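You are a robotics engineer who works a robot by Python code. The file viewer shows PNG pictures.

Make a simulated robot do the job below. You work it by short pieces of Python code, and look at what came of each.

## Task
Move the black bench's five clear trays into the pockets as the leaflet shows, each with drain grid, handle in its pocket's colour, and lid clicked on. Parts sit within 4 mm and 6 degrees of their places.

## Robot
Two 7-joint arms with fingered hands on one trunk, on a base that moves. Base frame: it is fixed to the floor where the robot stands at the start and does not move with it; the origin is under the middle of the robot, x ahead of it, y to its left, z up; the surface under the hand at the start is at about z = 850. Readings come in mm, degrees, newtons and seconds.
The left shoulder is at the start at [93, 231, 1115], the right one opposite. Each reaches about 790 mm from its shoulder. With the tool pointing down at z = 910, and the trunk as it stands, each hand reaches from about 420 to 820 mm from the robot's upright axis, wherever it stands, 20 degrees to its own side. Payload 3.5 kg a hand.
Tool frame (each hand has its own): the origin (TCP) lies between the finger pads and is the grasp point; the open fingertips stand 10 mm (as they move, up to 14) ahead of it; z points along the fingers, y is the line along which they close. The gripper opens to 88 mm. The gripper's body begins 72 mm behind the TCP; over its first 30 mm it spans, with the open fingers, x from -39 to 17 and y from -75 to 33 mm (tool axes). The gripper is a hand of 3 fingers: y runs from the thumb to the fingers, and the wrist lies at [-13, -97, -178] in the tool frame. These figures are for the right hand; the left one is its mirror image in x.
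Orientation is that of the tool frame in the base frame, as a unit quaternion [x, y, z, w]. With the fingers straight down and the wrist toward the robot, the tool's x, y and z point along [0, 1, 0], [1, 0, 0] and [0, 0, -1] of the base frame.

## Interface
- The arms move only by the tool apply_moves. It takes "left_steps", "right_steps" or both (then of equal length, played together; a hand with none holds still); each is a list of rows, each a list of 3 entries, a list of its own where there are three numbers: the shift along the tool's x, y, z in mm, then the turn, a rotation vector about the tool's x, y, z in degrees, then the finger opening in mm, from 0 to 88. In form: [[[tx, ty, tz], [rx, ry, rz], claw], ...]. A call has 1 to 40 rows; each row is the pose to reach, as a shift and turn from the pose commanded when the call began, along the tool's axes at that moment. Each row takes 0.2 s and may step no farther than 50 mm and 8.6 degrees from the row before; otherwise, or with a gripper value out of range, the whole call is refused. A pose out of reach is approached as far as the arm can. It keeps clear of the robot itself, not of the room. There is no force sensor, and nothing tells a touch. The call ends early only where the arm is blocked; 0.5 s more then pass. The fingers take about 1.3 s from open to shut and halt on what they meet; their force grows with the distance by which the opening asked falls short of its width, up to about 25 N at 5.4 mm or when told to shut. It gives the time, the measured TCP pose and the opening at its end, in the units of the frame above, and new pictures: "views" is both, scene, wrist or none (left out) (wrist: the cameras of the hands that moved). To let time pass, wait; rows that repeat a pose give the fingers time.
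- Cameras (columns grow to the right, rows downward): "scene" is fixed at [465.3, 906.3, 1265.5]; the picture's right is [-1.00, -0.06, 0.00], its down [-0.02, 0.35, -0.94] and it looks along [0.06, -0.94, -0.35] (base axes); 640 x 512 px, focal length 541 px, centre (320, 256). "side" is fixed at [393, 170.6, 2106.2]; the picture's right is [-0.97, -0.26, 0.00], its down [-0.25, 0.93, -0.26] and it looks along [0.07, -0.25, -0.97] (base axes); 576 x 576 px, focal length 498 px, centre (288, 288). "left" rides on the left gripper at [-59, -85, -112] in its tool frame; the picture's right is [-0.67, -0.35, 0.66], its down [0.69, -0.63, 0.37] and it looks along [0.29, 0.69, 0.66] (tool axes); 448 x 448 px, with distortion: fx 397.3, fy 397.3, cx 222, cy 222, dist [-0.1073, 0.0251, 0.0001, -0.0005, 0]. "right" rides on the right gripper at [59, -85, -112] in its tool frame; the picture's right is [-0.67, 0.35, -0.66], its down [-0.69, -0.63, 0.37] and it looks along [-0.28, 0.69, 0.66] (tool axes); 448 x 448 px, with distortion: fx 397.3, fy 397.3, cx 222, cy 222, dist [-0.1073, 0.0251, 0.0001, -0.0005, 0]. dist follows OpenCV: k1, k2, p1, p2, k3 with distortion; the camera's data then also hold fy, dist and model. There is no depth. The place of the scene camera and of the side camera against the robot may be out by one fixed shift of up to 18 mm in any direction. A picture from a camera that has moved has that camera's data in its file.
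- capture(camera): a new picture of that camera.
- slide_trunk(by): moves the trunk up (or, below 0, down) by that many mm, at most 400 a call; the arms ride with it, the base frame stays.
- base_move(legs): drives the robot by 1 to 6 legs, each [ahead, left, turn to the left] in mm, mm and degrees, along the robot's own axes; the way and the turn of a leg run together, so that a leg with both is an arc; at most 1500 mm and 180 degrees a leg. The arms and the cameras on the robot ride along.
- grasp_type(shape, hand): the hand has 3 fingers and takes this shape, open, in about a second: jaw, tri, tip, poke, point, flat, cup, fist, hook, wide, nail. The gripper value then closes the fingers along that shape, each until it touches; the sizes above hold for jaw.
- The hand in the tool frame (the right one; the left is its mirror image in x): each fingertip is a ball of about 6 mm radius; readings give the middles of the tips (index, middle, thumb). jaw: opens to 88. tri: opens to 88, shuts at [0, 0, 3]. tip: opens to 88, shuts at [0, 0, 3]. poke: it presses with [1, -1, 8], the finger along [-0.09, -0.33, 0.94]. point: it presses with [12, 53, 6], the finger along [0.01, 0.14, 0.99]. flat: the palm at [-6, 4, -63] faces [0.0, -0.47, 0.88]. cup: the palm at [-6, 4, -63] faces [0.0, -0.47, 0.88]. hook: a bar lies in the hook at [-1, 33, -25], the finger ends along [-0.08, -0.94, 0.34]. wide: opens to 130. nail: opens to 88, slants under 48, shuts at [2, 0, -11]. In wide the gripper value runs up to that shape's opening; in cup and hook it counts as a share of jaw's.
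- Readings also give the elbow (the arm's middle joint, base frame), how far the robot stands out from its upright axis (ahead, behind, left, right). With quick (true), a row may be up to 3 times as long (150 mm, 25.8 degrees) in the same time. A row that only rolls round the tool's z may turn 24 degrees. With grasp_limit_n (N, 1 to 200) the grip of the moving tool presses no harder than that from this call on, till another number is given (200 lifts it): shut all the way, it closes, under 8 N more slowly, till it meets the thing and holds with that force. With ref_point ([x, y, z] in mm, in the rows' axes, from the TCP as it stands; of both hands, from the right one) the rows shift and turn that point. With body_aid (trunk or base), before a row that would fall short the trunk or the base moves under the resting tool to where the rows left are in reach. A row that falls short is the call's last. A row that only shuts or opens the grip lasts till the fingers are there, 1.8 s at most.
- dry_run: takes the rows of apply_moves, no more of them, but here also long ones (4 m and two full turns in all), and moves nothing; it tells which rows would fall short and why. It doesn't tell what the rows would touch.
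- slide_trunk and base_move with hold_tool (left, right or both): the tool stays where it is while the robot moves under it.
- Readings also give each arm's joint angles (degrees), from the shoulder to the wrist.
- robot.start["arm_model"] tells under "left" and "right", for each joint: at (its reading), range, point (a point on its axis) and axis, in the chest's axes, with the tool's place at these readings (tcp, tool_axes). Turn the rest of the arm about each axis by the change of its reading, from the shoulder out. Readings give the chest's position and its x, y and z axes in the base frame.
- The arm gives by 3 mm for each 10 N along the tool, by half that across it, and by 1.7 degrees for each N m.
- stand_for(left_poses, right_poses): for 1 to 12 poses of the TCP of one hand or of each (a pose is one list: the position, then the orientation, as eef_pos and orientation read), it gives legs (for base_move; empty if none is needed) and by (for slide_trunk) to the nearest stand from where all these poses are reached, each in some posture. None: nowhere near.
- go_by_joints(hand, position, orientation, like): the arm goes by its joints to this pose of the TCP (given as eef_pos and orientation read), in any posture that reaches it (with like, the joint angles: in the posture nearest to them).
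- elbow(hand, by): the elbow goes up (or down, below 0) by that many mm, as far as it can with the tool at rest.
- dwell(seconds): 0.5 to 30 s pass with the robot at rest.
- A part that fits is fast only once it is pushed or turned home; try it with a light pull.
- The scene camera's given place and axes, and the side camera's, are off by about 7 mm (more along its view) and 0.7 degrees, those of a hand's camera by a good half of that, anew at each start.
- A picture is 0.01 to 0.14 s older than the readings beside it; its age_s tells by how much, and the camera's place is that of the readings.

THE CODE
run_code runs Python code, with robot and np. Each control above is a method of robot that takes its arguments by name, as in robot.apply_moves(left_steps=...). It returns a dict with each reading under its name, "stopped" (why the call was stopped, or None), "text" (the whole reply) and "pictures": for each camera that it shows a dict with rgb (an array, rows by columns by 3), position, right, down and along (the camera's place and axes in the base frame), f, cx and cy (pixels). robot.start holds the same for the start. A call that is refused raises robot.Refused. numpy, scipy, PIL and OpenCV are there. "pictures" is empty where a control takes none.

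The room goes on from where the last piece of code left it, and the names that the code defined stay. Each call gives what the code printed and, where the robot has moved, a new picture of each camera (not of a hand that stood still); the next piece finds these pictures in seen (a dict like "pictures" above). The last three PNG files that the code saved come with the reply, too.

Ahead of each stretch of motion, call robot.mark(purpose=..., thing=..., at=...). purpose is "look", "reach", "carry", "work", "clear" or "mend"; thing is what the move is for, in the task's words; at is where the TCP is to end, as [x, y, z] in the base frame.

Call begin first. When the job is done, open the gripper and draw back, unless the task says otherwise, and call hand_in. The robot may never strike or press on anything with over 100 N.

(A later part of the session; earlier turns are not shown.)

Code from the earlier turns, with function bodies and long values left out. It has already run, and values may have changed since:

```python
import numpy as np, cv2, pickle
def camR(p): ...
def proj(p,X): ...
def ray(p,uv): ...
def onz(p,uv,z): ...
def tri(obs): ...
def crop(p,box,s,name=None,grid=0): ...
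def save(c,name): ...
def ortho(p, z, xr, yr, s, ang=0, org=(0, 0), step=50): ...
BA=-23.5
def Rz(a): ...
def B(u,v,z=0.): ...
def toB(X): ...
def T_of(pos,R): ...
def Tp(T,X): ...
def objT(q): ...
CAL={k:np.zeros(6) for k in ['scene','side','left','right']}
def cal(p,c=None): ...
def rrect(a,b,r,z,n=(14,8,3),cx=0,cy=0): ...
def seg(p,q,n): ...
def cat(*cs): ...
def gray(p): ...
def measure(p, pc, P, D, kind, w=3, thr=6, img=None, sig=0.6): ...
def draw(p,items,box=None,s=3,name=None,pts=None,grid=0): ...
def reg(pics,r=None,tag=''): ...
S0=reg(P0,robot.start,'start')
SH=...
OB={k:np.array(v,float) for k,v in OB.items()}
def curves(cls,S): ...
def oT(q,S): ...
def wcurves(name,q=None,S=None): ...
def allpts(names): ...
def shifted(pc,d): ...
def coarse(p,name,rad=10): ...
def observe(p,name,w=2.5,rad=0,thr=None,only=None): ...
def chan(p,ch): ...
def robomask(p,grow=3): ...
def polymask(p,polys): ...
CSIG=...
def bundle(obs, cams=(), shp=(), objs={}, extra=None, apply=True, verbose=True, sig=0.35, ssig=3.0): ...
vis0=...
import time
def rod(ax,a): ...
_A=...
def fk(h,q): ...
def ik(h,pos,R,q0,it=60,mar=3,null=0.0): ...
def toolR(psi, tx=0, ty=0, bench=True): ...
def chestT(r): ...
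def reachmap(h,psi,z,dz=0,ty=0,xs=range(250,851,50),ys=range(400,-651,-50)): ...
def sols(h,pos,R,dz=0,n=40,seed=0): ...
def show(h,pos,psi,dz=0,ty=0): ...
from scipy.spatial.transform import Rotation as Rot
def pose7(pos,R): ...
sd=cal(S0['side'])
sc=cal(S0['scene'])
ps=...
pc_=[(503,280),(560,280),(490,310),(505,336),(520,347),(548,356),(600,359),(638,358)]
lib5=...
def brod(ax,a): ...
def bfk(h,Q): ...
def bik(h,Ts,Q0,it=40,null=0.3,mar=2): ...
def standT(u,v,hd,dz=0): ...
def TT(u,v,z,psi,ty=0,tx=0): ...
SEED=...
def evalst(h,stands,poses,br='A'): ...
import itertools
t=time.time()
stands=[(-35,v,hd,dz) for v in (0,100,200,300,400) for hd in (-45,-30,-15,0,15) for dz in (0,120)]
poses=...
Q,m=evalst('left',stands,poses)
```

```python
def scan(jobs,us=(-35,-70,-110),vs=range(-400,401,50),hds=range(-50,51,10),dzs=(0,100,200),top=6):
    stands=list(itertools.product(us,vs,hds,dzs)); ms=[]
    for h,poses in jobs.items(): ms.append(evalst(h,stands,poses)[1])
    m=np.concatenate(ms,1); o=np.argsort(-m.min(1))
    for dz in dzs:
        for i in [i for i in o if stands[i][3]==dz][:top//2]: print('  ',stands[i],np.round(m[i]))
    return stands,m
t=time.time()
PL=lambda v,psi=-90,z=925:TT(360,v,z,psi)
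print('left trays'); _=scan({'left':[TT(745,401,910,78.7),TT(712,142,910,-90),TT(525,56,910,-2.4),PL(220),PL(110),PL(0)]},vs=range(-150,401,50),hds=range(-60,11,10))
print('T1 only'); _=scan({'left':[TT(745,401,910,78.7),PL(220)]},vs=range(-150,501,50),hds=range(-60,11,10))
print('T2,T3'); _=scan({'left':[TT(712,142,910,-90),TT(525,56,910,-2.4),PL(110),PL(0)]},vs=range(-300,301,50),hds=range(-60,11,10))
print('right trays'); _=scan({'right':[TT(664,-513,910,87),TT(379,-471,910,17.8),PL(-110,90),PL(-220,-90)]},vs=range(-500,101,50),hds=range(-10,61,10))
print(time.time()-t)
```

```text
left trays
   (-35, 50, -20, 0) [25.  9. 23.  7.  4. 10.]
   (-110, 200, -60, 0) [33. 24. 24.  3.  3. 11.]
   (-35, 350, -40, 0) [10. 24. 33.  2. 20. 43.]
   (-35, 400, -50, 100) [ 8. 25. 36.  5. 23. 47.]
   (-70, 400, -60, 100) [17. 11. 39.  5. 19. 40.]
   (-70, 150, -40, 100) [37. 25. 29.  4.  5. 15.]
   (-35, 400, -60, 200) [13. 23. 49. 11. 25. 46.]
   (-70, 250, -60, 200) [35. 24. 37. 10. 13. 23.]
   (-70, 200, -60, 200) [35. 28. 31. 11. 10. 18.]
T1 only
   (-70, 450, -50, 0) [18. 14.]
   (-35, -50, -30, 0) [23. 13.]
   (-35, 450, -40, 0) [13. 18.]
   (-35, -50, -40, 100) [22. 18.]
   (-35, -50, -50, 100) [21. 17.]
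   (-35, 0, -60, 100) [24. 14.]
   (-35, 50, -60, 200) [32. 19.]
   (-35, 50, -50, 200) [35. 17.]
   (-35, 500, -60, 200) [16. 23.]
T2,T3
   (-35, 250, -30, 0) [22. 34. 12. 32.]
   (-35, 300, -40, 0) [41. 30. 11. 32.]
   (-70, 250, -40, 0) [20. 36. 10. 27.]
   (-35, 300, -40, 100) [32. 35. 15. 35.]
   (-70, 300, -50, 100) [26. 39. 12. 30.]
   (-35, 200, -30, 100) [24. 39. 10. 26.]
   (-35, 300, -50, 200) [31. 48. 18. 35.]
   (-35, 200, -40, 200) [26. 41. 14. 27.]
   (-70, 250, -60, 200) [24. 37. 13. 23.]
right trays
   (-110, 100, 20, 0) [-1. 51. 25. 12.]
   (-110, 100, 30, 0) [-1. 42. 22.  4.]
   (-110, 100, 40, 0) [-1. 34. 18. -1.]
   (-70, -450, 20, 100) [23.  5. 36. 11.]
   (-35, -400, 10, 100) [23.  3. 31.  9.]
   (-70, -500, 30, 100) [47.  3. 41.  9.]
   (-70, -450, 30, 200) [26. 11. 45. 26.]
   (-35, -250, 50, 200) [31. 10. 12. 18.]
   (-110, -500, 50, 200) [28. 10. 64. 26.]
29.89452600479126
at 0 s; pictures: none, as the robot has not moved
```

```python
t=time.time()
stands=list(itertools.product((-35,-75,-120),range(-500,501,100),range(-60,61,15),(120,200)))
PV=[220,110,0,-110,-220]
items={}
for n,q in OB.items():
    z={'T':910,'G':900,'L':868}[n[0]]
    for h,sg in (('left',-90),('right',90)):
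        if (h=='left' and q[1]<-300) or (h=='right' and q[1]>250): continue
        psi=(q[3]+sg+180)%360-180
        if n[0]!='T':
            psi=(q[3]+90+90)%180-90
            if abs(psi)>60 and np.sign(psi)!=np.sign(sg): psi+=2*sg
        if n=='T5' and h=='right': psi=17.8
        items[(h,n)]=[TT(q[0],q[1],z,psi),TT(q[0]-15,q[1],1000,psi)]
for h,sg in (('left',-90),('right',90)):
    for i,v in enumerate(PV): items[(h,'P%d'%i)]=[TT(360,v,920,sg),TT(360,v,1010,sg)]
items[('right','Q4')]=[TT(360,-220,920,-90),TT(360,-220,1010,-90)]
items[('right','Q3')]=[TT(360,-110,920,-90),TT(360,-110,1010,-90)]
items[('left','HP')]=[TT(325,358,905,-90),TT(325,585,905,-90)]
items[('left','HS')]=[TT(255,220,925,-90),TT(255,0,925,-90),TT(255,-220,925,-90)]
TAB={}
for (h,n),ps in items.items(): TAB[(h,n)]=evalst(h,stands,ps)[1].min(1)
print(time.time()-t)
def best(keys,top=3):
    m=np.stack([TAB[({'l':'left','r':'right'}[k[0]],k[1:])] for k in keys.split()],1); o=np.argsort(-m.min(1))
    print(keys)
    for dz in (120,200):
        for i in [i for i in o if stands[i][3]==dz][:top]: print('  ',stands[i],np.round(m[i]))
for k in ['lT1 lT2 lT3 lP0 lP1 lP2','lT1 lP0 lT3 lP1','lT2 lP2 lT3 lP1','rT4 rT5 rP3 rQ4','rG4 rG5 rG3 rP2 rP3 rP4','rG4 rG5 rP3 rP4','lG1 lG2 lP0 lP1','lG1 lG2 lG3 lP0 lP1 lP2','lHP lHS','lL1 lL2 lL3 lP0 lP1 lP2','rL4 rL5 rP3 rP4']: best(k,2)
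```

```text
71.60006380081177
lT1 lT2 lT3 lP0 lP1 lP2
   (-75, 200, -45, 120) [28. 22. 25.  2.  3. 15.]
   (-75, 100, -45, 120) [29. 25. 13.  4.  2.  4.]
   (-75, 200, -60, 200) [31. 20. 19.  2.  2.  9.]
   (-120, 400, 15, 200) [-1. -1. -1. -1. -1. -1.]
lT1 lP0 lT3 lP1
   (-35, 300, -30, 120) [13.  5. 34. 21.]
   (-35, 400, -45, 120) [ 5.  6. 31. 25.]
   (-75, 400, -60, 200) [ 9.  7. 37. 21.]
   (-35, 400, -45, 200) [ 6. 10. 39. 29.]
lT2 lP2 lT3 lP1
   (-35, 400, -60, 120) [43. 33. 20. 11.]
   (-35, 300, -45, 120) [40. 27. 22.  7.]
   (-35, 400, -60, 200) [22. 37. 28. 16.]
   (-35, 300, -45, 200) [ 9. 31. 29. 12.]
rT4 rT5 rP3 rQ4
   (-35, -500, -60, 120) [-1. -1. -1. -1.]
   (-35, -500, -45, 120) [-1.  8. -1. -1.]
   (-35, -500, -60, 200) [-1. -1. -1. -1.]
   (-35, -500, -45, 200) [-1.  3. -1. -1.]
rG4 rG5 rG3 rP2 rP3 rP4
   (-35, 100, -15, 120) [25. 36. 46. 34. 35. 24.]
   (-75, 100, 0, 120) [33. 36. 46. 29. 30. 22.]
   (-35, 100, 0, 200) [34. 37. 53. 23. 25. 33.]
   (-120, 0, 15, 200) [51. 22. 52. 33. 30. 35.]
rG4 rG5 rP3 rP4
   (-35, 100, -15, 120) [25. 36. 35. 24.]
   (-35, 0, -30, 120) [30. 23. 43. 34.]
   (-35, 100, 0, 200) [34. 37. 25. 33.]
   (-120, 0, 0, 200) [34. 24. 44. 43.]
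lG1 lG2 lP0 lP1
   (-120, 0, -60, 120) [22. 13. 14. 12.]
   (-75, -100, -45, 120) [18. 36. 10. 13.]
   (-35, -200, -45, 200) [21. 13. 14. 19.]
   (-35, -100, -60, 200) [24. 39. 11. 15.]
lG1 lG2 lG3 lP0 lP1 lP2
   (-75, 0, -30, 120) [30.  9. 47. 16.  8.  7.]
   (-35, -200, -30, 120) [13. 31. 30.  6. 15.  6.]
   (-35, -200, -45, 200) [21. 13. 38. 14. 19. 10.]
   (-75, 0, -45, 200) [37. 25. 50. 19.  7.  4.]
lHP lHS
   (-35, 0, 15, 120) [22. 14.]
   (-75, 0, 0, 120) [19. 13.]
   (-120, 100, -15, 200) [32. 17.]
   (-75, 0, 0, 200) [16. 22.]
lL1 lL2 lL3 lP0 lP1 lP2
   (-35, 500, -60, 120) [11. 17. 21. 10. 31. 58.]
   (-120, 400, 15, 120) [-1. -1. -1.  3. -1. -1.]
   (-120, 400, 15, 200) [-1. -1. -1. -1. -1. -1.]
   (-120, 400, 30, 200) [-1. -1. -1. -1. -1. -1.]
rL4 rL5 rP3 rP4
   (-35, -500, 45, 120) [20. 47. 47. 23.]
   (-35, -400, 30, 120) [27. 17. 41. 19.]
   (-35, -500, 45, 200) [26. 21. 51. 27.]
   (-35, -500, 60, 200) [18. 41. 35. 14.]
at 0 s; pictures: none, as the robot has not moved
```

```python
for k in ['lT1 lT2 lP2','lT3 lP0 lP1','lT3 lP0 lP1 rT5 rQ4','rT5 rQ4','rT5 rQ3','rT4 rP3','rT4 rP4','rG3 rG4 rG5 rP3 rP4 rP2 rG2','rG3 rG4 rG5 rP3 rP4 rP2 lG1 lP0 lHP lHS','lHP lHS lL1 lL2 lP0 lP1 rL4 rP3','lL3 lP2','rL5 rP4','rL5 rP3']: best(k,2)
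```

```text
lT1 lT2 lP2
   (-75, 300, -60, 120) [21. 36. 18.]
   (-75, 200, -45, 120) [28. 22. 15.]
   (-35, 200, -45, 200) [19. 37. 13.]
   (-35, 300, -60, 200) [13. 45. 17.]
lT3 lP0 lP1
   (-120, 100, 0, 120) [38. 39. 44.]
   (-75, 0, 15, 120) [37. 35. 45.]
   (-120, 0, 0, 200) [49. 43. 44.]
   (-120, -100, 15, 200) [36. 36. 44.]
lT3 lP0 lP1 rT5 rQ4
   (-120, -100, 15, 120) [44. 26. 35. 23. 22.]
   (-120, 0, 15, 120) [28. 35. 44. 39. 20.]
   (-120, -100, 15, 200) [36. 36. 44. 27. 33.]
   (-75, -100, 15, 200) [45. 35. 45. 19. 24.]
rT5 rQ4
   (-120, -100, 15, 120) [23. 22.]
   (-120, 0, 15, 120) [39. 20.]
   (-120, -100, 15, 200) [27. 33.]
   (-120, 0, 15, 200) [43. 24.]
rT5 rQ3
   (-120, 0, 15, 120) [39. 22.]
   (-120, 100, 15, 120) [55. 21.]
   (-120, 0, 15, 200) [43. 33.]
   (-120, -100, 15, 200) [27. 26.]
rT4 rP3
   (-75, -500, 45, 120) [43. 53.]
   (-35, -500, 45, 120) [42. 47.]
   (-35, -500, 45, 200) [50. 51.]
   (-75, -500, 45, 200) [47. 56.]
rT4 rP4
   (-75, -500, 30, 120) [41. 45.]
   (-35, -500, 30, 120) [48. 39.]
   (-35, -500, 30, 200) [49. 43.]
   (-75, -500, 45, 200) [47. 32.]
rG3 rG4 rG5 rP3 rP4 rP2 rG2
   (-120, -100, 60, 120) [38. 35.  7.  5. 13.  6.  9.]
   (-120, 0, 60, 120) [39. 29. 21. 12. 14.  5. 18.]
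   (-75, 0, 45, 200) [38. 43. 20.  7. 19.  4. 17.]
   (-35, 0, 30, 200) [35. 47. 24.  4. 13.  4. 13.]
rG3 rG4 rG5 rP3 rP4 rP2 lG1 lP0 lHP lHS
   (-75, 0, 0, 120) [54. 65. 15. 28. 31. 34. 39. 31. 19. 13.]
   (-75, 100, 0, 120) [46. 33. 36. 30. 22. 29. 46. 28. 22. 10.]
   (-75, 0, 0, 200) [45. 56. 19. 32. 35. 38. 33. 35. 16. 22.]
   (-35, 0, 0, 200) [58. 60. 15. 23. 26. 29. 46. 26. 32. 15.]
lHP lHS lL1 lL2 lP0 lP1 rL4 rP3
   (-75, 100, 0, 120) [22. 10. 22. 49. 28. 33. 46. 30.]
   (-120, 100, -15, 120) [20.  8. 20. 47. 26. 28. 44. 35.]
   (-75, 100, -15, 200) [30. 10. 28. 40. 20. 23. 50. 45.]
   (-35, 100, 0, 200) [32.  5. 30. 43. 23. 28. 40. 25.]
lL3 lP2
   (-35, 400, -60, 120) [42. 33.]
   (-35, 300, -45, 120) [31. 27.]
   (-35, 300, -60, 200) [18. 17.]
   (-120, 400, 15, 200) [-1. -1.]
rL5 rP4
   (-35, -500, 45, 120) [47. 23.]
   (-35, -400, 30, 120) [17. 19.]
   (-35, -500, 45, 200) [21. 27.]
   (-35, -500, 60, 200) [41. 14.]
rL5 rP3
   (-35, -500, 45, 120) [47. 47.]
   (-75, -500, 60, 120) [34. 36.]
   (-35, -500, 60, 200) [41. 35.]
   (-35, -500, 45, 200) [21. 51.]
at 0 s; pictures: none, as the robot has not moved
```

```python
lib6 = r'''
ST={'r':robot.start}
def upd(r,tag=''):
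    ST['r']={**ST['r'],**{k:v for k,v in r.items() if k!='pictures'}}
    if r.get('stopped'): print('STOPPED:',r['stopped'])
    return r
def pose(h,r=None):
    r=r or ST['r']; return T_of(r[h+'_eef_pos'],Rot.from_quat(r[h+'_orientation']).as_matrix())
def desc(T):
    Rb=Rz(-BA)@T[:3,:3]; psi=np.degrees(np.arctan2(Rb[1,1],Rb[0,1]))
    return 'uvz %s psi %.2f zaxis %s'%(np.round(toB(T[:3,3]),1),psi,np.round(Rb[:,2],3))
def stand():
    x,y,hd=ST['r']['robot x, y, heading']; b=toB([x,y,0]); return np.array([b[0],b[1],hd-BA])
def status(hs=('left','right')):
    r=ST['r']
    print('t',r['clock'],'stand',np.round(stand(),1),'chest',r['chest position'],'trunk',r['trunk travel left (down, up)'])
    for h in hs: print(h,desc(pose(h)),'gap',r[h+'_finger_gap'],'q',r[h+'_joint angles'],'elbow',np.round(toB(r[h+'_elbow'])))
def leg_to(s0,s1):
    th=np.radians(s1[2]-s0[2]); D=Rz(-s0[2])[:2,:2]@(np.array(s1[:2])-np.array(s0[:2]))
    if abs(th)>1e-4:
        V=np.array([[np.sin(th),-(1-np.cos(th))],[1-np.cos(th),np.sin(th)]])/th; D=np.linalg.solve(V,D)
    return [float(D[0]),float(D[1]),float(np.degrees(th))]
def leg_path(s0,leg,n=20):
    out=[]
    for t in np.linspace(1e-3,1,n):
        th=np.radians(leg[2])*t+1e-9; V=np.array([[np.sin(th),-(1-np.cos(th))],[1-np.cos(th),np.sin(th)]])/th
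        out.append(np.r_[np.array(s0[:2])+Rz(s0[2])[:2,:2]@V@np.array(leg[:2])*t,s0[2]+leg[2]*t])
    return np.array(out)
def plate_u(s):
    h=np.radians(s[...,2]); return s[...,0]+np.maximum(90*np.cos(h),-125*np.cos(h))+45*abs(np.sin(h))+110
def snap(cams=('left','right','side','scene'),tag=''):
    out={}
    for c in cams:
        r=robot.capture(camera=c); upd(r); out.update(reg({c:r['pictures'][c]},ST['r'],tag))
    return out
def mark(purpose,thing,at): robot.mark(purpose=purpose,thing=thing,at=[round(float(v),1) for v in at])
'''
open('lib6.py','w').write(lib6); exec(lib6)
print(robot.start['left_orientation'],robot.start['left_eef_pos'])
S1=(-45,230,-42)
lg=leg_to(stand(),S1); print(lg, np.round(plate_u(leg_path(stand(),lg))))
Q,m=evalst('left',[S1+(150,)],[TT(712,142,910,-90),TT(700,142,1010,-90),TT(745,401,910,78.7),TT(730,401,1010,78.7),TT(360,0,925,-90),TT(360,0,1010,-90)]); print(np.round(Q),np.round(m))
mark('reach','clear tray',B(712,142,910))
r=upd(robot.base_move(legs=[lg])); status()
```

```text
[0.707, 0.707, 0.0, -0.001] [446.9, 117.1, 1172.7]
[-88.2384785608628, 233.53972822896688, -65.4] [212. 203. 194. 185. 176. 168. 160. 154. 152. 151. 150. 150. 150. 150. 151. 153. 154. 156. 159. 162.]
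[[[  58.   52.  -26.   35.  118.  -80.  -49.]
  [  54.   55.   -6.   55.  110.  -99.  -25.]
  [  68.   73.  -85.   50.  102.  -93.  148.]
  [  82.   86.  -94.   67.  110. -105.  155.]
  [  41.   46.  -40.  119.   68.  -79.   37.]
  [  52.   52.  -39.  125.   81.  -87.   47.]]] [[33. 53. 24. 17. 25. 19.]]
t 3.4 stand [-41.6 240.1 -42.7] chest [67.5, 203.8, 1095.2] trunk [-175.0, 280.0]
left uvz [ 363.2   20.1 1171.8] psi -42.60 zaxis [-0.001  0.002 -1.   ] gap 87.6 q [129.2, 69.0, -68.7, 115.7, 132.9, -115.7, 115.0] elbow [ 436.  338. 1278.]
right uvz [ 111.1 -240.5 1186.8] psi -42.60 zaxis [-0.002  0.003 -1.   ] gap 87.9 q [111.7, 88.7, -49.5, 117.5, -125.0, 121.3, -164.2] elbow [-205. -266. 1226.]
at 3 s; pictures: scene, right, left, side
```

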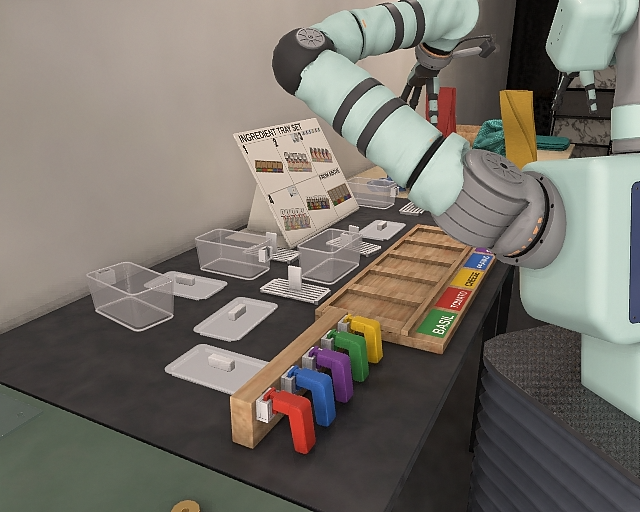

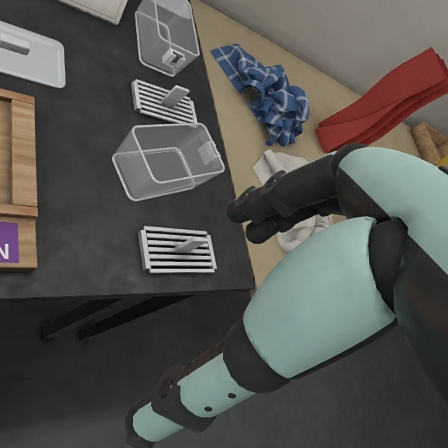

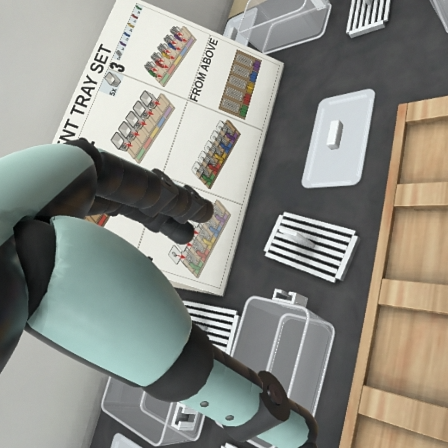

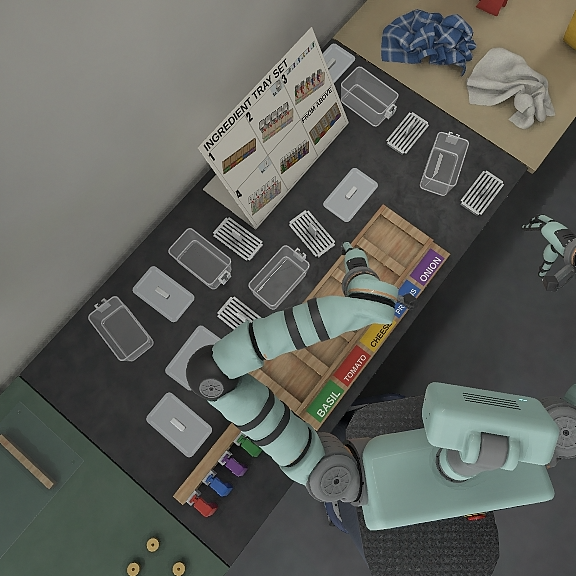

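```python
S1p=reg(seen,ST['r'],'S1')
c=crop(S1p['left'],(60,0,300,300),4); save(np.rot90(c,-1),'a.png')
save(np.hstack([draw(S1p['left'],allpts(OB),(90,0,448,448),2),draw(S1p['right'],allpts(OB),(0,0,260,448),2)]),'b.png')
sd=cal(S1p['side'])
save(ortho(sd,SH['zb']+20,(190,480),(-320,340),2.2,ang=BA,step=20),'c.png')
```

```text
at 3 s; pictures: a.png, b.png, c.png
```

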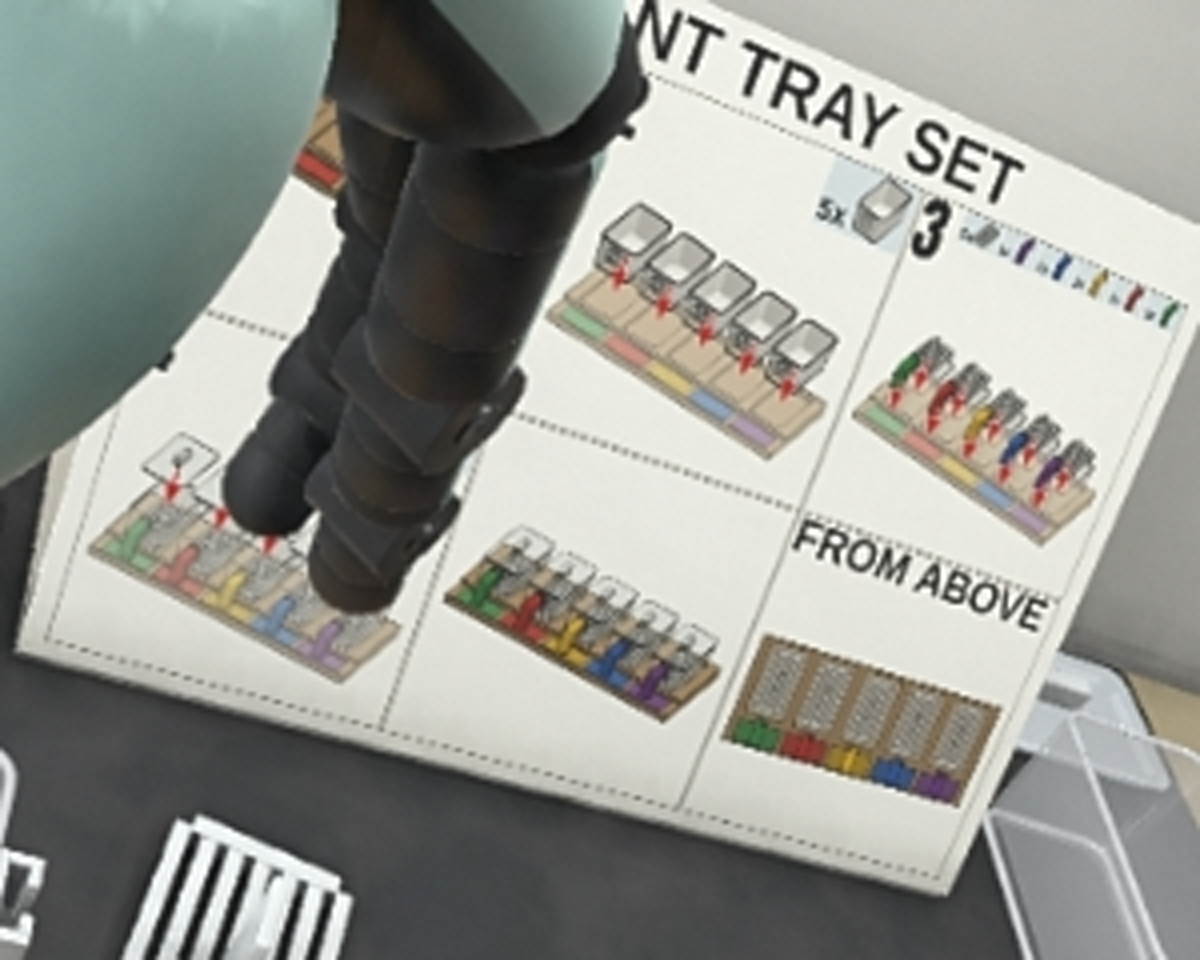

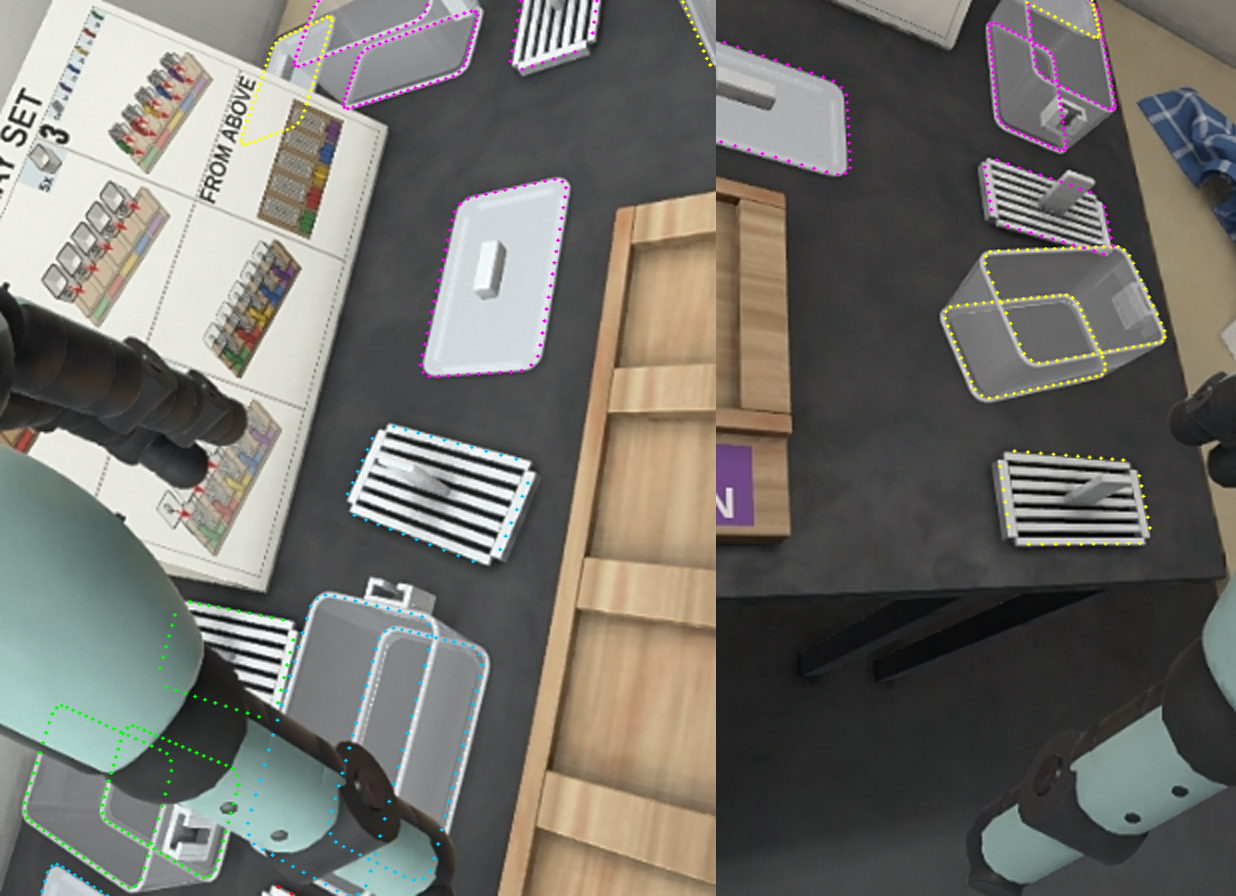

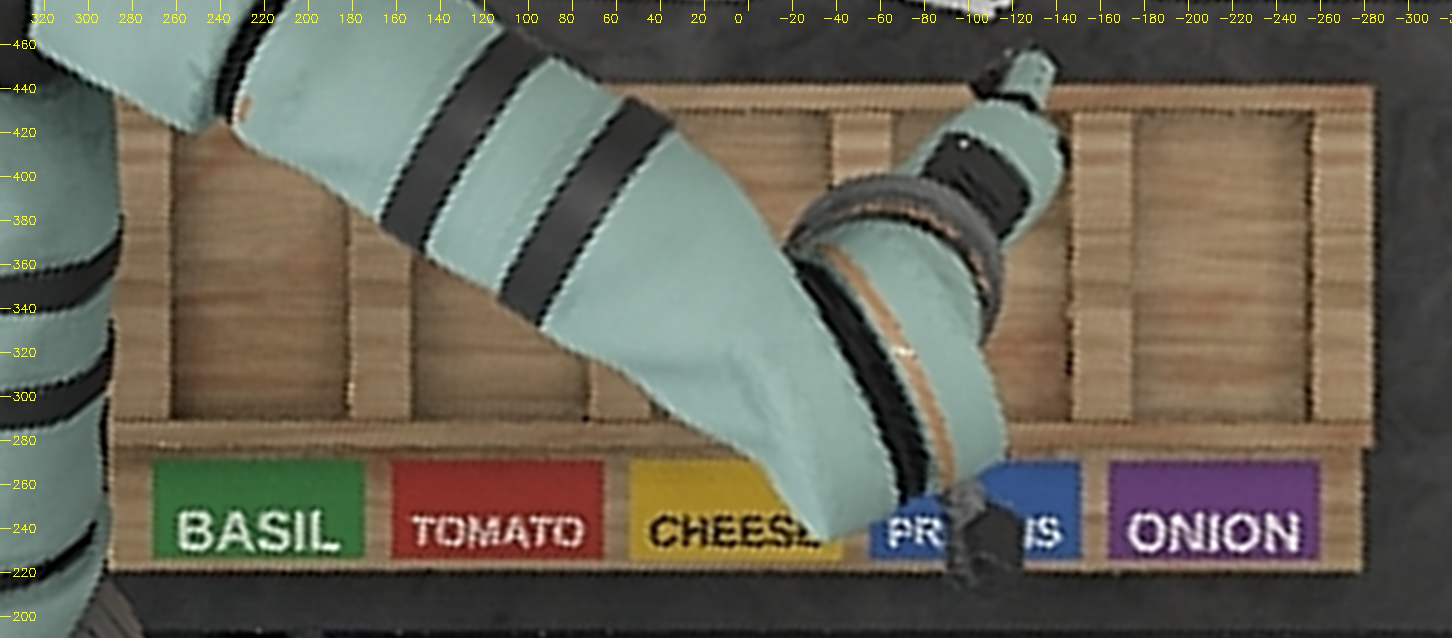

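```python
SH.update(rp=108.5,rw=40.5,rl=70.5,rt=10.,rH=28.,rh=18.,ro=285.,lx0=89.,lx1=135.,lw=48.)
OB['R']=np.array([359.5,5.,0,0.])
_curves0=curves
def curves(cls,S):
    if cls=='R':
        p,w,l,t,H,h,o=[S[k] for k in ('rp','rw','rl','rt','rH','rh','ro')]; c={}
        c['back']=(seg([l+t,-o+5,H],[l+t,o-5,H],40),'in:r')
        c['ends']=(cat(seg([l,o,H],[-l,o,H],10),seg([-l,-o,H],[l,-o,H],10)),'in:r')
        c['pock']=(cat(*[cat(seg([l-8,k*p+w,H],[-l+8,k*p+w,H],10),seg([-l,k*p+w-8,H],[-l,k*p-w+8,H],5),seg([-l+8,k*p-w,H],[l-8,k*p-w,H],10),seg([l,k*p-w+8,H],[l,k*p+w-8,H],5)) for k in range(-2,3)]),'out')
        for k,ch,kind in ((2,'r','out'),(1,'g','out'),(0,'b','out'),(-1,'r','out'),(-2,'g','out')):
            a,b,y=-S['lx0'],-S['lx1'],S['lw']
            c['lab%d'%k]=(cat(seg([a,k*p-y+4,h],[a,k*p+y-4,h],8),seg([a-4,k*p+y,h],[b+4,k*p+y,h],5),seg([b+4,k*p-y,h],[a-4,k*p-y,h],5)),kind+':'+ch)
        return c
    return _curves0(cls,S)
def handmask(p):
    h=p['cam']; r=p['r']; T=pose(h,r); pc=cal(p); m=np.zeros(p['rgb'].shape[:2],np.uint8)
    tips=np.array(r[h+'_fingertips']); sx=1 if h=='right' else -1
    chains=[(tips[0],[10*sx,max(tips[0][1]+4,25),-35],[14*sx,32,-65],7.5,11,12),(tips[1],[-10*sx,max(tips[1][1]+4,25),-35],[-10*sx,32,-65],7.5,11,12),(tips[2],[0,tips[2][1]*.6-18,-40],[0,-38,-80],7.5,11,17)]
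    for a,b,c,ra,rb,rc in chains:
        for (p0,p1,r0,r1) in ((a,b,ra,rb),(b,c,rb,rc)):
            for t in np.linspace(0,1,10):
                X=Tp(T,np.array(p0)*(1-t)+np.array(p1)*t); d=(X-pc['position'])@pc['along']; uv=proj(pc,X)
                cv2.circle(m,(int(uv[0]),int(uv[1])),int((r0*(1-t)+r1*t)*pc['f']/d),1,-1)
    return (m>0)|robomask(p)
for S_ in (S0,S1p):
    for k in ('left','right'): S_[k]['mask']=handmask(S_[k])
S1p['side']['mask']=robomask(S1p['side'],5)|polymask(S1p['side'],[[(197,148),(312,28),(349,123),(256,230)],[(185,345),(240,330),(340,290),(345,240),(375,270),(420,295),(415,312),(365,328),(240,378),(320,440),(290,485),(190,390)]])
def showmask(p):
    a=p['rgb'].copy(); a[p['mask']]=a[p['mask']]//2+np.array([100,0,0],np.uint8); return a
save(np.hstack([showmask(S1p['left']),showmask(S1p['right'])]),'a.png')
VIS=[(S0[c],ns) for c,ns in vis0.items()]
VIS+=[(S1p['side'],['T4','T5','G4','G5','L4']),(S1p['left'],['T3','L4','G3','T4']),(S1p['right'],['T4','T5','G5','L4'])]
allo={n:[0,1,3] for n in OB}
RV=[S0['side'],S0['scene'],S0['left'],S1p['side'],S1p['left'],S1p['right']]
shp0=[s for s in SH if s!='bz']
for it,w in enumerate((3.5,2.5,2)):
    obs=[o for p,ns in VIS for n in ns for o in observe(p,n,w=w)]+[o for p in RV for o in observe(p,'R',w=w,thr=5)]
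    bundle(obs,cams=list(CAL),shp=shp0,objs=allo,verbose=1+(it==2),sig=0.4)
save(np.hstack([draw(S1p['left'],allpts(['R']),(230,80,448,448),3),draw(S1p['right'],allpts(['R']),(0,0,150,368),3)]),'b.png')
draw(S0['scene'],allpts(['R']),(300,210,520,370),6,'c.png')
```

```text
side3:n1041,0.12 scene0:n1128,0.19 left2:n326,0.13 right1:n294,0.20 side7:n513,0.12 left6:n297,0.28 right5:n293,0.15
side3:n1037,0.12 scene0:n1116,0.18 left2:n318,0.13 right1:n291,0.20 side7:n510,0.12 left6:n312,0.24 right5:n291,0.15
side3:n1033,0.12 scene0:n1107,0.17 left2:n324,0.14 right1:n289,0.19 side7:n505,0.11 left6:n313,0.23 right5:n291,0.16
scene [ -0.89 -10.1  -20.1    0.15   0.37  -0.15] [1.51 1.15 2.14 0.02 0.08 0.03]
side [ 3.1   5.28 -9.26 -0.05 -0.11  0.07] [1.12 1.09 2.32 0.04 0.05 0.08]
left [ 0.43  0.17  2.67  0.02  0.15 -0.21] [0.66 0.52 0.64 0.06 0.05 0.06]
right [-1.71 -1.43 -2.3   0.07 -0.17  0.3 ] [0.85 0.6  0.73 0.06 0.05 0.06]
{'zb': np.float64(853.83), 'ta': np.float64(71.95), 'tb': np.float64(42.29), 'tr': np.float64(11.79), 'tH': np.float64(69.62), 'ba': np.float64(67.48), 'bb': np.float64(37.59), 'br': np.float64(11.93), 'la': np.float64(74.36), 'lb': np.float64(44.63), 'lr': np.float64(13.27), 'lz': np.float64(7.42), 'ga': np.float64(63.57), 'gb': np.float64(33.86), 'gz': np.float64(7.98), 'rp': np.float64(109.15), 'rw': np.float64(41.11), 'rl': np.float64(71.03), 'rt': np.float64(11.27), 'rH': np.float64(26.82), 'rh': np.float64(18.02), 'ro': np.float64(286.47), 'lx0': np.float64(88.39), 'lx1': np.float64(134.92), 'lw': np.float64(48.37)}
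T1 [746.43 404.55   0.   168.65] [1.57 1.1  0.13]
T2 [713.32 143.47   0.    -0.4 ] [1.44 0.82 0.13]
T3 [525.03  58.05   0.    87.61] [0.96 0.6  0.13]
T4 [ 663.94 -514.47    0.     -3.07] [1.66 1.9  0.15]
T5 [ 378.97 -471.04    0.    107.83] [1.09 1.66 0.13]
L1 [491.09 489.93   0.    -0.04] [1.   1.02 0.16]
L2 [566.54 343.01   0.    93.07] [1.1  0.79 0.15]
L3 [741.15 270.69   0.     1.84] [1.53 0.92 0.14]
L4 [ 528.18 -257.68    0.     89.98] [1.14 1.2  0.15]
L5 [ 823.46 -550.04    0.     89.65] [2.09 2.16 0.57]
G1 [535.41 195.09   0.     0.25] [1.01 0.62 0.36]
G2 [687.7   33.67   0.     0.79] [1.4  0.84 0.2 ]
G3 [ 541.66 -102.09    0.    -13.39] [1.07 0.87 0.16]
G4 [ 515.85 -511.48    0.     90.44] [1.38 1.86 0.39]
G5 [ 249.59 -487.02    0.     89.81] [0.98 1.69 0.21]
R [358.19   6.72   0.    -0.14] [0.57 0.48 0.09]
at 3 s; pictures: a.png, b.png, c.png
```

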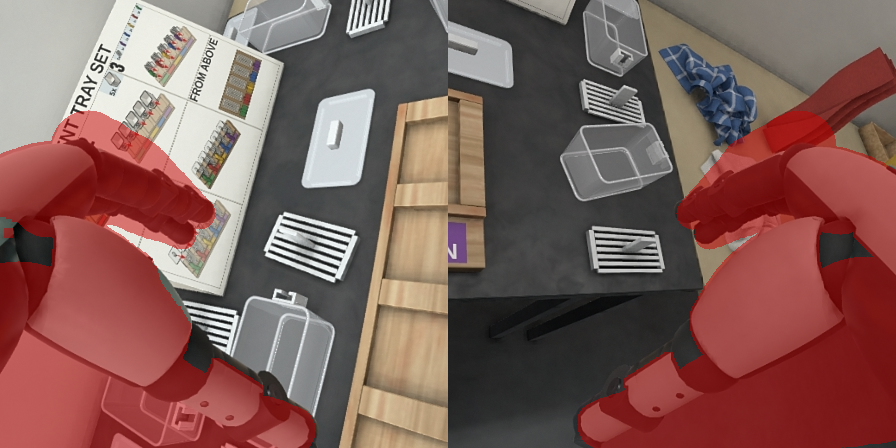

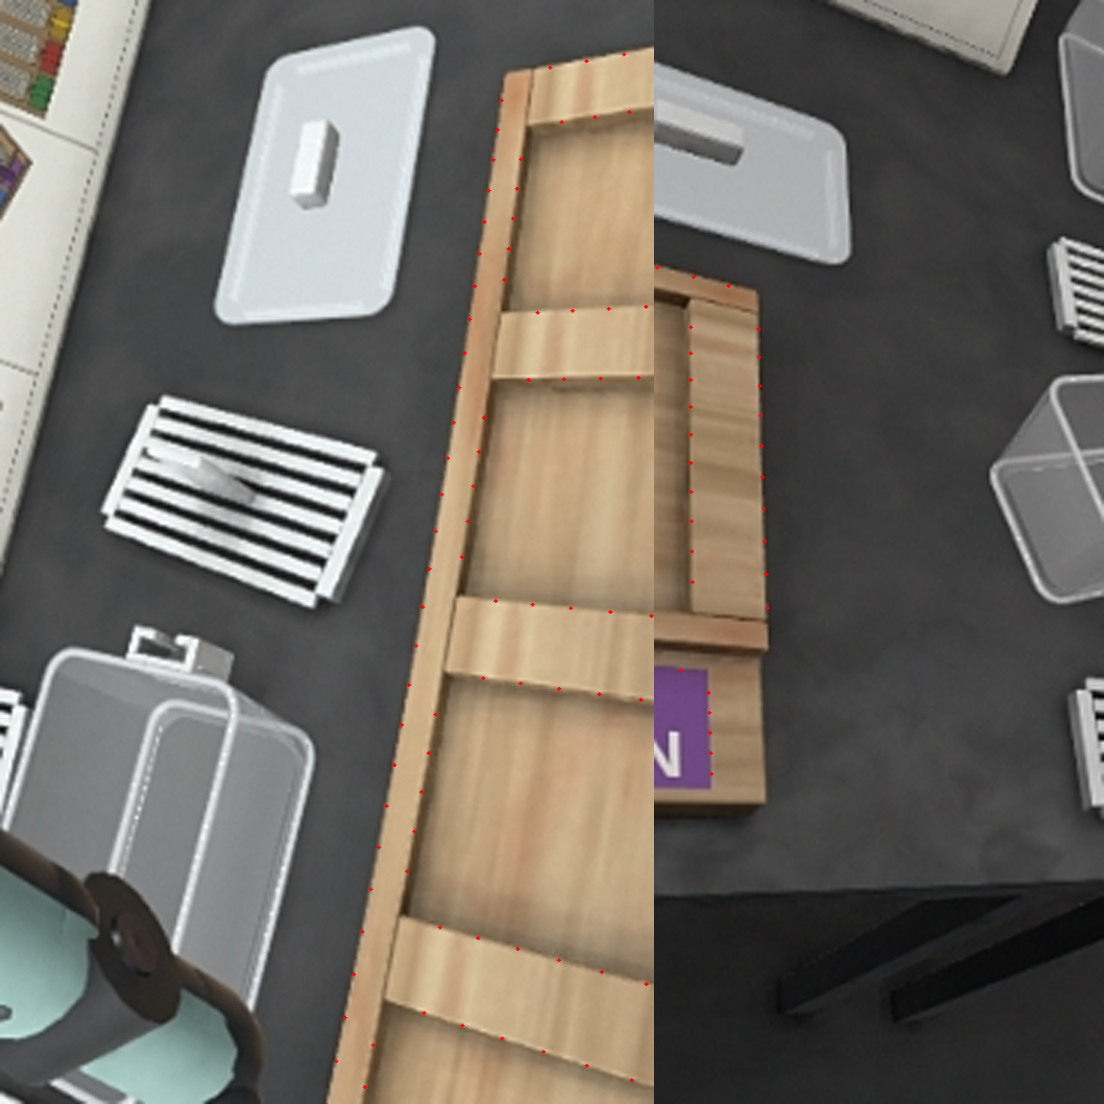

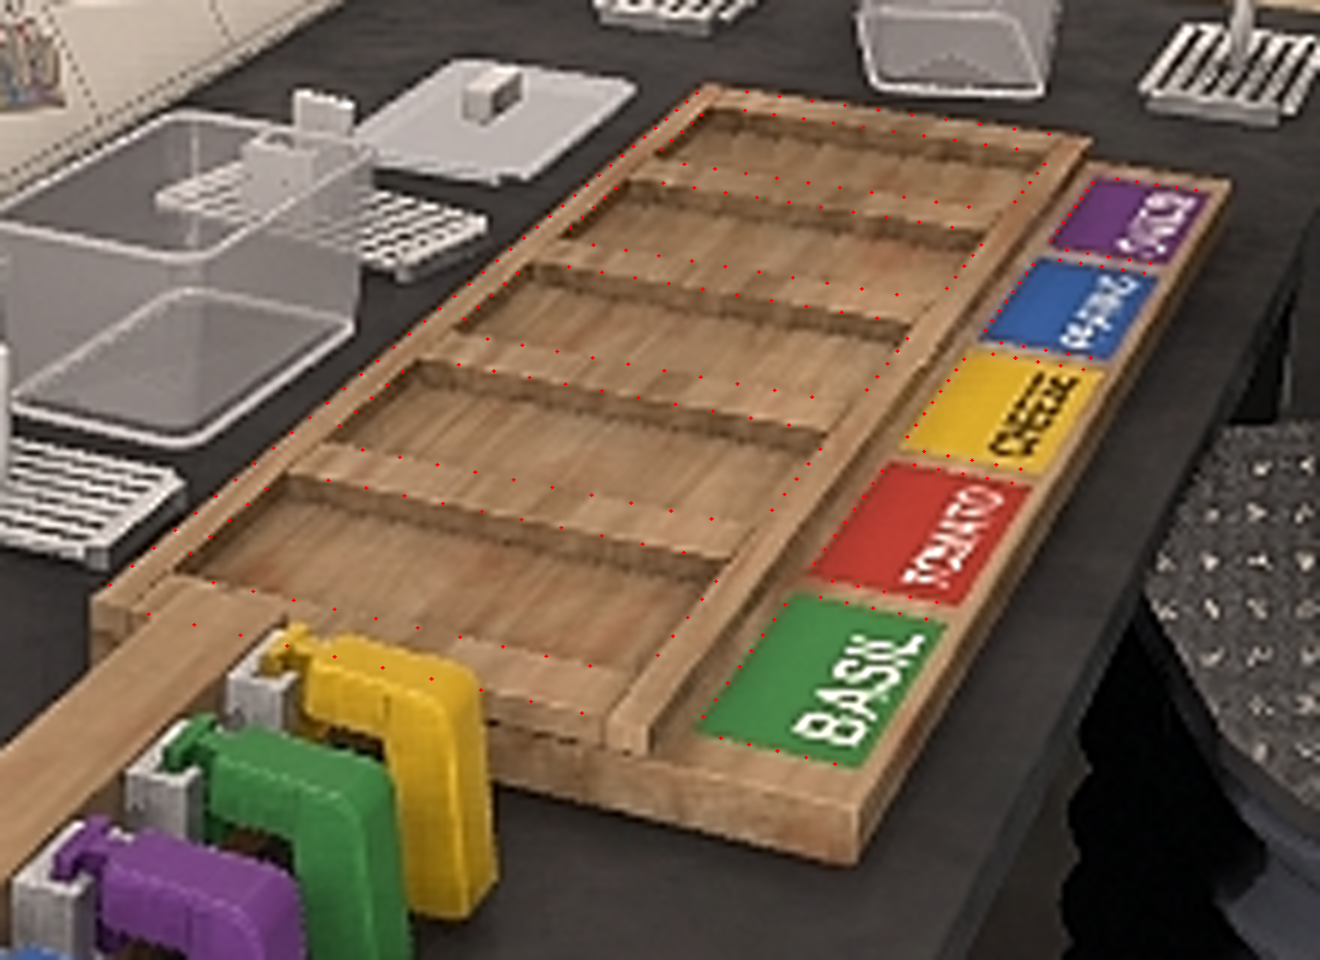

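```python
lib7 = r'''
from scipy.spatial.transform import Slerp
def cal(p,c=None,d=None):
    c=CAL[p['cam']] if c is None else c
    d=p.get('d') if d is None else d
    if d is not None: c=c+d
    R=camR(p); q=dict(p)
    q['position']=np.asarray(p['position'])+c[:3]@R
    q['right'],q['down'],q['along']=Rot.from_rotvec(c[3:],degrees=True).as_matrix().T@R
    return q
PSIG=np.array([.5,.5,.5,.1,.1,.1])
def bundle(obs,cams=(),shp=(),objs={},pics=True,verbose=1,sig=0.4,ssig=3.,iters=5,prior={},psig=None):
    psig=PSIG if psig is None else psig
    ix={};n=0
    for c in cams: ix['c',c]=n; n+=6
    for s in shp: ix['s',s]=n; n+=1
    for o,ii in objs.items(): ix['o',o]=n; n+=len(ii)
    ps={o['p']['id']:o['p'] for o in obs if o['p']['cam'] in('left','right')}
    if pics is False: ps={}
    elif pics is not True: ps={k:v for k,v in ps.items() if k in pics}
    for i,p in ps.items():
        ix['p',i]=n; n+=6
        if p.get('d') is None: p['d']=np.zeros(6)
    S0_=dict(SH); O0={k:OB[k].copy() for k in objs}; RB=Rz(BA)
    for it in range(iters):
        H=np.zeros((n,n)); b=np.zeros(n); cc={}; st={}; pcs={}
        for o in obs:
            p=o['p']; nm=o['name']; cl=nm[0]
            if cl not in cc:
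                c0=curves(cl,SH); dd={}
                for s in shp:
                    c1=curves(cl,{**SH,s:SH[s]+.1}); e={k:(c1[k][0][0]-c0[k][0][0])/.1 for k in c0}
                    if any(abs(v).max()>1e-6 for v in e.values()): dd[s]=e
                cc[cl]=(c0,dd)
            if p['id'] not in pcs: pcs[p['id']]=cal(p)
            pc=pcs[p['id']]; T=oT(OB[nm],SH); X=Tp(T,cc[cl][0][o['k']][0][0][o['idx']])
            uv=proj(pc,np.stack([X,X+[.1,0,0],X+[0,.1,0],X+[0,0,.1]])); rr=((uv-o['q'])*o['n']).sum(2)
            r=rr[0]; g=((rr[1:]-r)/.1).T; J=[];I=[]
            Rc=camR(pc); Jc=np.hstack([-g@Rc.T,-np.radians(1)*np.cross(X-pc['position'],g)@Rc.T])
            for key in (('c',p['cam']),('p',p['id'])):
                if key in ix: J.append(Jc); I+=list(range(ix[key],ix[key]+6))
            if ('s','zb') in ix: J.append(g[:,2:3]); I.append(ix['s','zb'])
            for s,e in cc[cl][1].items(): J.append(((e[o['k']][o['idx']]@T[:3,:3].T)*g).sum(1)[:,None]); I.append(ix['s',s])
            if nm in objs:
                m=np.radians(1)*np.cross(X-T[:3,3],g); Jo=np.hstack([g@RB,m[:,2:3],m@T[:3,0:2]])
                J.append(Jo[:,objs[nm]]); I+=list(range(ix['o',nm],ix['o',nm]+len(objs[nm])))
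            st.setdefault((p['cam'],p['id']),[]).append(r)
            if not J: continue
            J=np.hstack(J); sg=sig/o.get('w',1); w=1/sg**2/(1+(r/sg)**2/2)
            H[np.ix_(I,I)]+=J.T@(J*w[:,None]); b[I]+=J.T@(w*r)
        def pr(i,v,s): H[i,i]+=1/s**2; b[i]+=v/s**2
        for c in cams:
            for i in range(6): pr(ix['c',c]+i,CAL[c][i],CSIG[c][i])
        for s in shp: pr(ix['s',s],SH[s]-S0_[s],ssig)
        for o,ii in objs.items():
            for j,i in enumerate(ii):
                v,s=prior.get((o,i),(O0[o][i],30)); pr(ix['o',o]+j,OB[o][i]-v,s)
        for k,p in ps.items():
            for i in range(6): pr(ix['p',k]+i,p['d'][i],psig[i])
        Hi=np.linalg.inv(H); dx=-Hi@b
        for c in cams: CAL[c]=CAL[c]+dx[ix['c',c]:ix['c',c]+6]
        for s in shp: SH[s]=float(SH[s]+dx[ix['s',s]])
        for o,ii in objs.items(): OB[o][ii]+=dx[ix['o',o]:ix['o',o]+len(ii)]
        for k,p in ps.items(): p['d']=p['d']+dx[ix['p',k]:ix['p',k]+6]
    sd=np.sqrt(np.diag(Hi))
    if verbose:
        print(' '.join('%s%d:n%d,%.2f'%(k[0][:2],k[1],len(np.concatenate(v)),1.48*np.median(abs(np.concatenate(v)))) for k,v in list(st.items())[-14:]))
    if verbose>1:
        for c in cams: print(c,np.round(CAL[c],2),np.round(sd[ix['c',c]:ix['c',c]+6],2))
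        if shp: print({s:round(SH[s],2) for s in shp}, 'sd zb',round(sd[ix['s','zb']],2) if 'zb' in shp else '')
        for o,ii in objs.items():
            if verbose>2 or len(objs)<6: print(o,np.round(OB[o],2),np.round(sd[ix['o',o]:ix['o',o]+len(ii)],2))
        for k,p in list(ps.items())[-6:]: print(' pic',k,p['cam'],np.round(p['d'],2))
def interp(T0,T1,t):
    return T_of(T0[:3,3]*(1-t)+T1[:3,3]*t,T0[:3,:3]@Rot.from_rotvec(Rot.from_matrix(T0[:3,:3].T@T1[:3,:3]).as_rotvec()*t).as_matrix())
def plan(Ts,blend=40,v=44,w=8,v0=12,v1=10,acc=14):
    # poses per row along a path with rounded corners; v, v0, v1 in mm a row, w in degrees a row
    dense=[Ts[0]]; n=len(Ts); bl=[blend]*n if np.isscalar(blend) else [0]+list(blend)+[0]
    L=[max(np.linalg.norm(Ts[i+1][:3,3]-Ts[i][:3,3]),1e-6) for i in range(n-1)]
    for i in range(1,n):
        if i<n-1 and bl[i]>0:
            A=interp(Ts[i],Ts[i-1],min(bl[i]/L[i-1],.5 if i>1 else .9)); Bq=interp(Ts[i],Ts[i+1],min(bl[i]/L[i],.5 if i<n-2 else .9))
            a=dense[-1]; dense+=[interp(a,A,t) for t in np.linspace(0,1,41)[1:]]
            dense+=[interp(interp(A,Ts[i],t),interp(Ts[i],Bq,t),t) for t in np.linspace(0,1,21)[1:]]
        else:
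            a=dense[-1]; dense+=[interp(a,Ts[i],t) for t in np.linspace(0,1,41)[1:]]
    P=np.array([T[:3,3] for T in dense]); Rs=Rot.from_matrix(np.array([T[:3,:3] for T in dense]))
    dp=np.linalg.norm(np.diff(P,axis=0),axis=1); da=np.degrees((Rs[:-1].inv()*Rs[1:]).magnitude())
    ds=np.maximum(dp,da*v/w)+1e-9; s=np.r_[0,np.cumsum(ds)]; sm=(s[1:]+s[:-1])/2
    vel=np.minimum(v,np.minimum(np.sqrt(v0**2+2*acc*sm),np.sqrt(v1**2+2*acc*(s[-1]-sm)*.6)))
    t=np.r_[0,np.cumsum(ds/vel)]; N=max(1,int(np.ceil(t[-1]))); out=[]
    for tt in np.linspace(0,t[-1],N+1)[1:]:
        i=min(np.searchsorted(t,tt,side='right')-1,len(t)-2); out.append(interp(dense[i],dense[i+1],(tt-t[i])/(t[i+1]-t[i])))
    return out
def rows_of(T0,path,claw):
    cl=[claw]*len(path) if np.isscalar(claw) else claw; rows=[]
    for T,c in zip(path,cl):
        D=np.linalg.inv(T0)@T
        rows.append([[round(float(x),2) for x in D[:3,3]],[round(float(x),3) for x in Rot.from_matrix(D[:3,:3]).as_rotvec(degrees=True)],round(float(c),1)])
    return rows
def dry(h,way,claw=80,start=None,**kw):
    T0=pose(h) if start is None else start
    rows=rows_of(T0,plan([T0]+list(way),**kw),claw)
    if len(rows)>40: rows=[rows[int(i)] for i in np.linspace(0,len(rows)-1,40).round()]
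    r=robot.dry_run(**{h+'_steps':rows}); print('dry',len(rows),'rows:',r['text'][:600]); return r
def send(h,rows,views='both',tag='',**kw):
    r=robot.apply_moves(**{h+'_steps':rows},**({'views':views} if views else {}),**kw); upd(r)
    ST['pics']=reg(r['pictures'],ST['r'],tag)
    for k,p in ST['pics'].items():
        if k in('left','right'): p['mask']=handmask(p)
    return r
def go(h,way,claw,start=None,views='both',tag='',pre=(),post=(),opts={},**kw):
    T0=pose(h) if start is None else start
    path=plan([T0]+list(way),**kw); cl=[claw]*len(path) if np.isscalar(claw) else list(np.interp(np.arange(1,len(path)+1)/len(path),np.linspace(0,1,len(claw)),claw))
    path=[T0]*len(pre)+path+[path[-1]]*len(post); cl=list(pre)+cl+list(post)
    assert len(path)<=40,len(path)
    r=send(h,rows_of(T0,path,cl),views,tag,**opts)
    E=np.linalg.inv(way[-1])@pose(h)
    print(len(path),'rows; end',desc(pose(h)),'gap',ST['r'][h+'_finger_gap'],'| err',np.round(toB(pose(h)[:3,3]-way[-1][:3,3]),1),'%.2f deg'%np.degrees(Rot.from_matrix(E[:3,:3]).magnitude()),'q',np.round(ST['r'][h+'_joint angles']))
    return r
def up(T,dz,du=0,dv=0):
    T=T.copy(); T[:3,3]+=B(du,dv,dz); return T
'''
open('lib7.py','w').write(lib7); exec(lib7)
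OBS=obs
t=time.time(); bundle(OBS,cams=list(CAL),shp=shp0,objs=allo,verbose=2); print(time.time()-t)
r=upd(robot.slide_trunk(by=150,hold_tool='left')); status(); print(r['chest axes'])
r=upd(robot.grasp_type(shape='wide',hand='left')); print(r['left_finger_gap'],r['left_fingertips'])
```

```text
si3:n1033,0.11 sc0:n1107,0.16 le2:n324,0.15 ri1:n289,0.11 si7:n505,0.10 le6:n313,0.11 ri5:n291,0.11
scene [ -1.69 -10.59 -18.93   0.15   0.42  -0.15] [2.82 1.71 3.45 0.02 0.16 0.06]
side [ 0.66  4.46 -8.6  -0.08  0.    0.07] [1.44 1.53 3.86 0.05 0.06 0.16]
left [ 0.41  0.59  2.96  0.08  0.15 -0.21] [1.22 1.   1.13 0.13 0.1  0.13]
right [-1.38 -1.14 -2.21  0.11 -0.18  0.24] [1.55 1.1  1.23 0.13 0.1  0.13]
{'zb': 854.44, 'ta': 71.88, 'tb': 42.23, 'tr': 11.83, 'tH': 69.54, 'ba': 67.38, 'bb': 37.55, 'br': 11.92, 'la': 74.34, 'lb': 44.56, 'lr': 13.32, 'lz': 7.43, 'ga': 63.49, 'gb': 33.8, 'gz': 7.98, 'rp': 109.08, 'rw': 41.13, 'rl': 71.07, 'rt': 11.23, 'rH': 26.69, 'rh': 18.0, 'ro': 286.32, 'lx0': 88.45, 'lx1': 134.91, 'lw': 48.41} sd zb 2.01
 pic 2 left [-0.11 -0.24 -0.59  0.    0.04 -0.  ]
 pic 1 right [-0.33 -0.18  0.14  0.04 -0.01 -0.04]
 pic 6 left [ 0.13  0.27  0.71  0.01 -0.02 -0.02]
 pic 5 right [ 0.28  0.14 -0.23 -0.03 -0.01  0.07]
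1.3701493740081787
t 6.3 stand [-41.7 240.1 -42.6] chest [48.8, 247.6, 1251.6] trunk [-325.0, 130.0]
left uvz [ 363.6   21.6 1172.4] psi -42.60 zaxis [-0.004  0.002 -1.   ] gap 87.6 q [98.7, 62.8, -74.8, 123.3, 100.8, -98.7, 115.0] elbow [ 434.  351. 1360.]
right uvz [ 112.1 -240.  1335.4] psi -42.60 zaxis [-0.    -0.003 -1.   ] gap 87.9 q [106.5, 83.4, -61.5, 110.9, -122.7, 109.5, -161.8] elbow [-227. -233. 1396.]
[[0.404, -0.9135, -0.0476], [0.9146, 0.4045, 0.0004], [0.0189, -0.0437, 0.9989]]
128.3 [[-4.6, 69.0, -11.7], [8.9, 69.9, -9.5], [-0.5, -69.8, -11.1]]
at 7 s; pictures: scene, right, left, side
```

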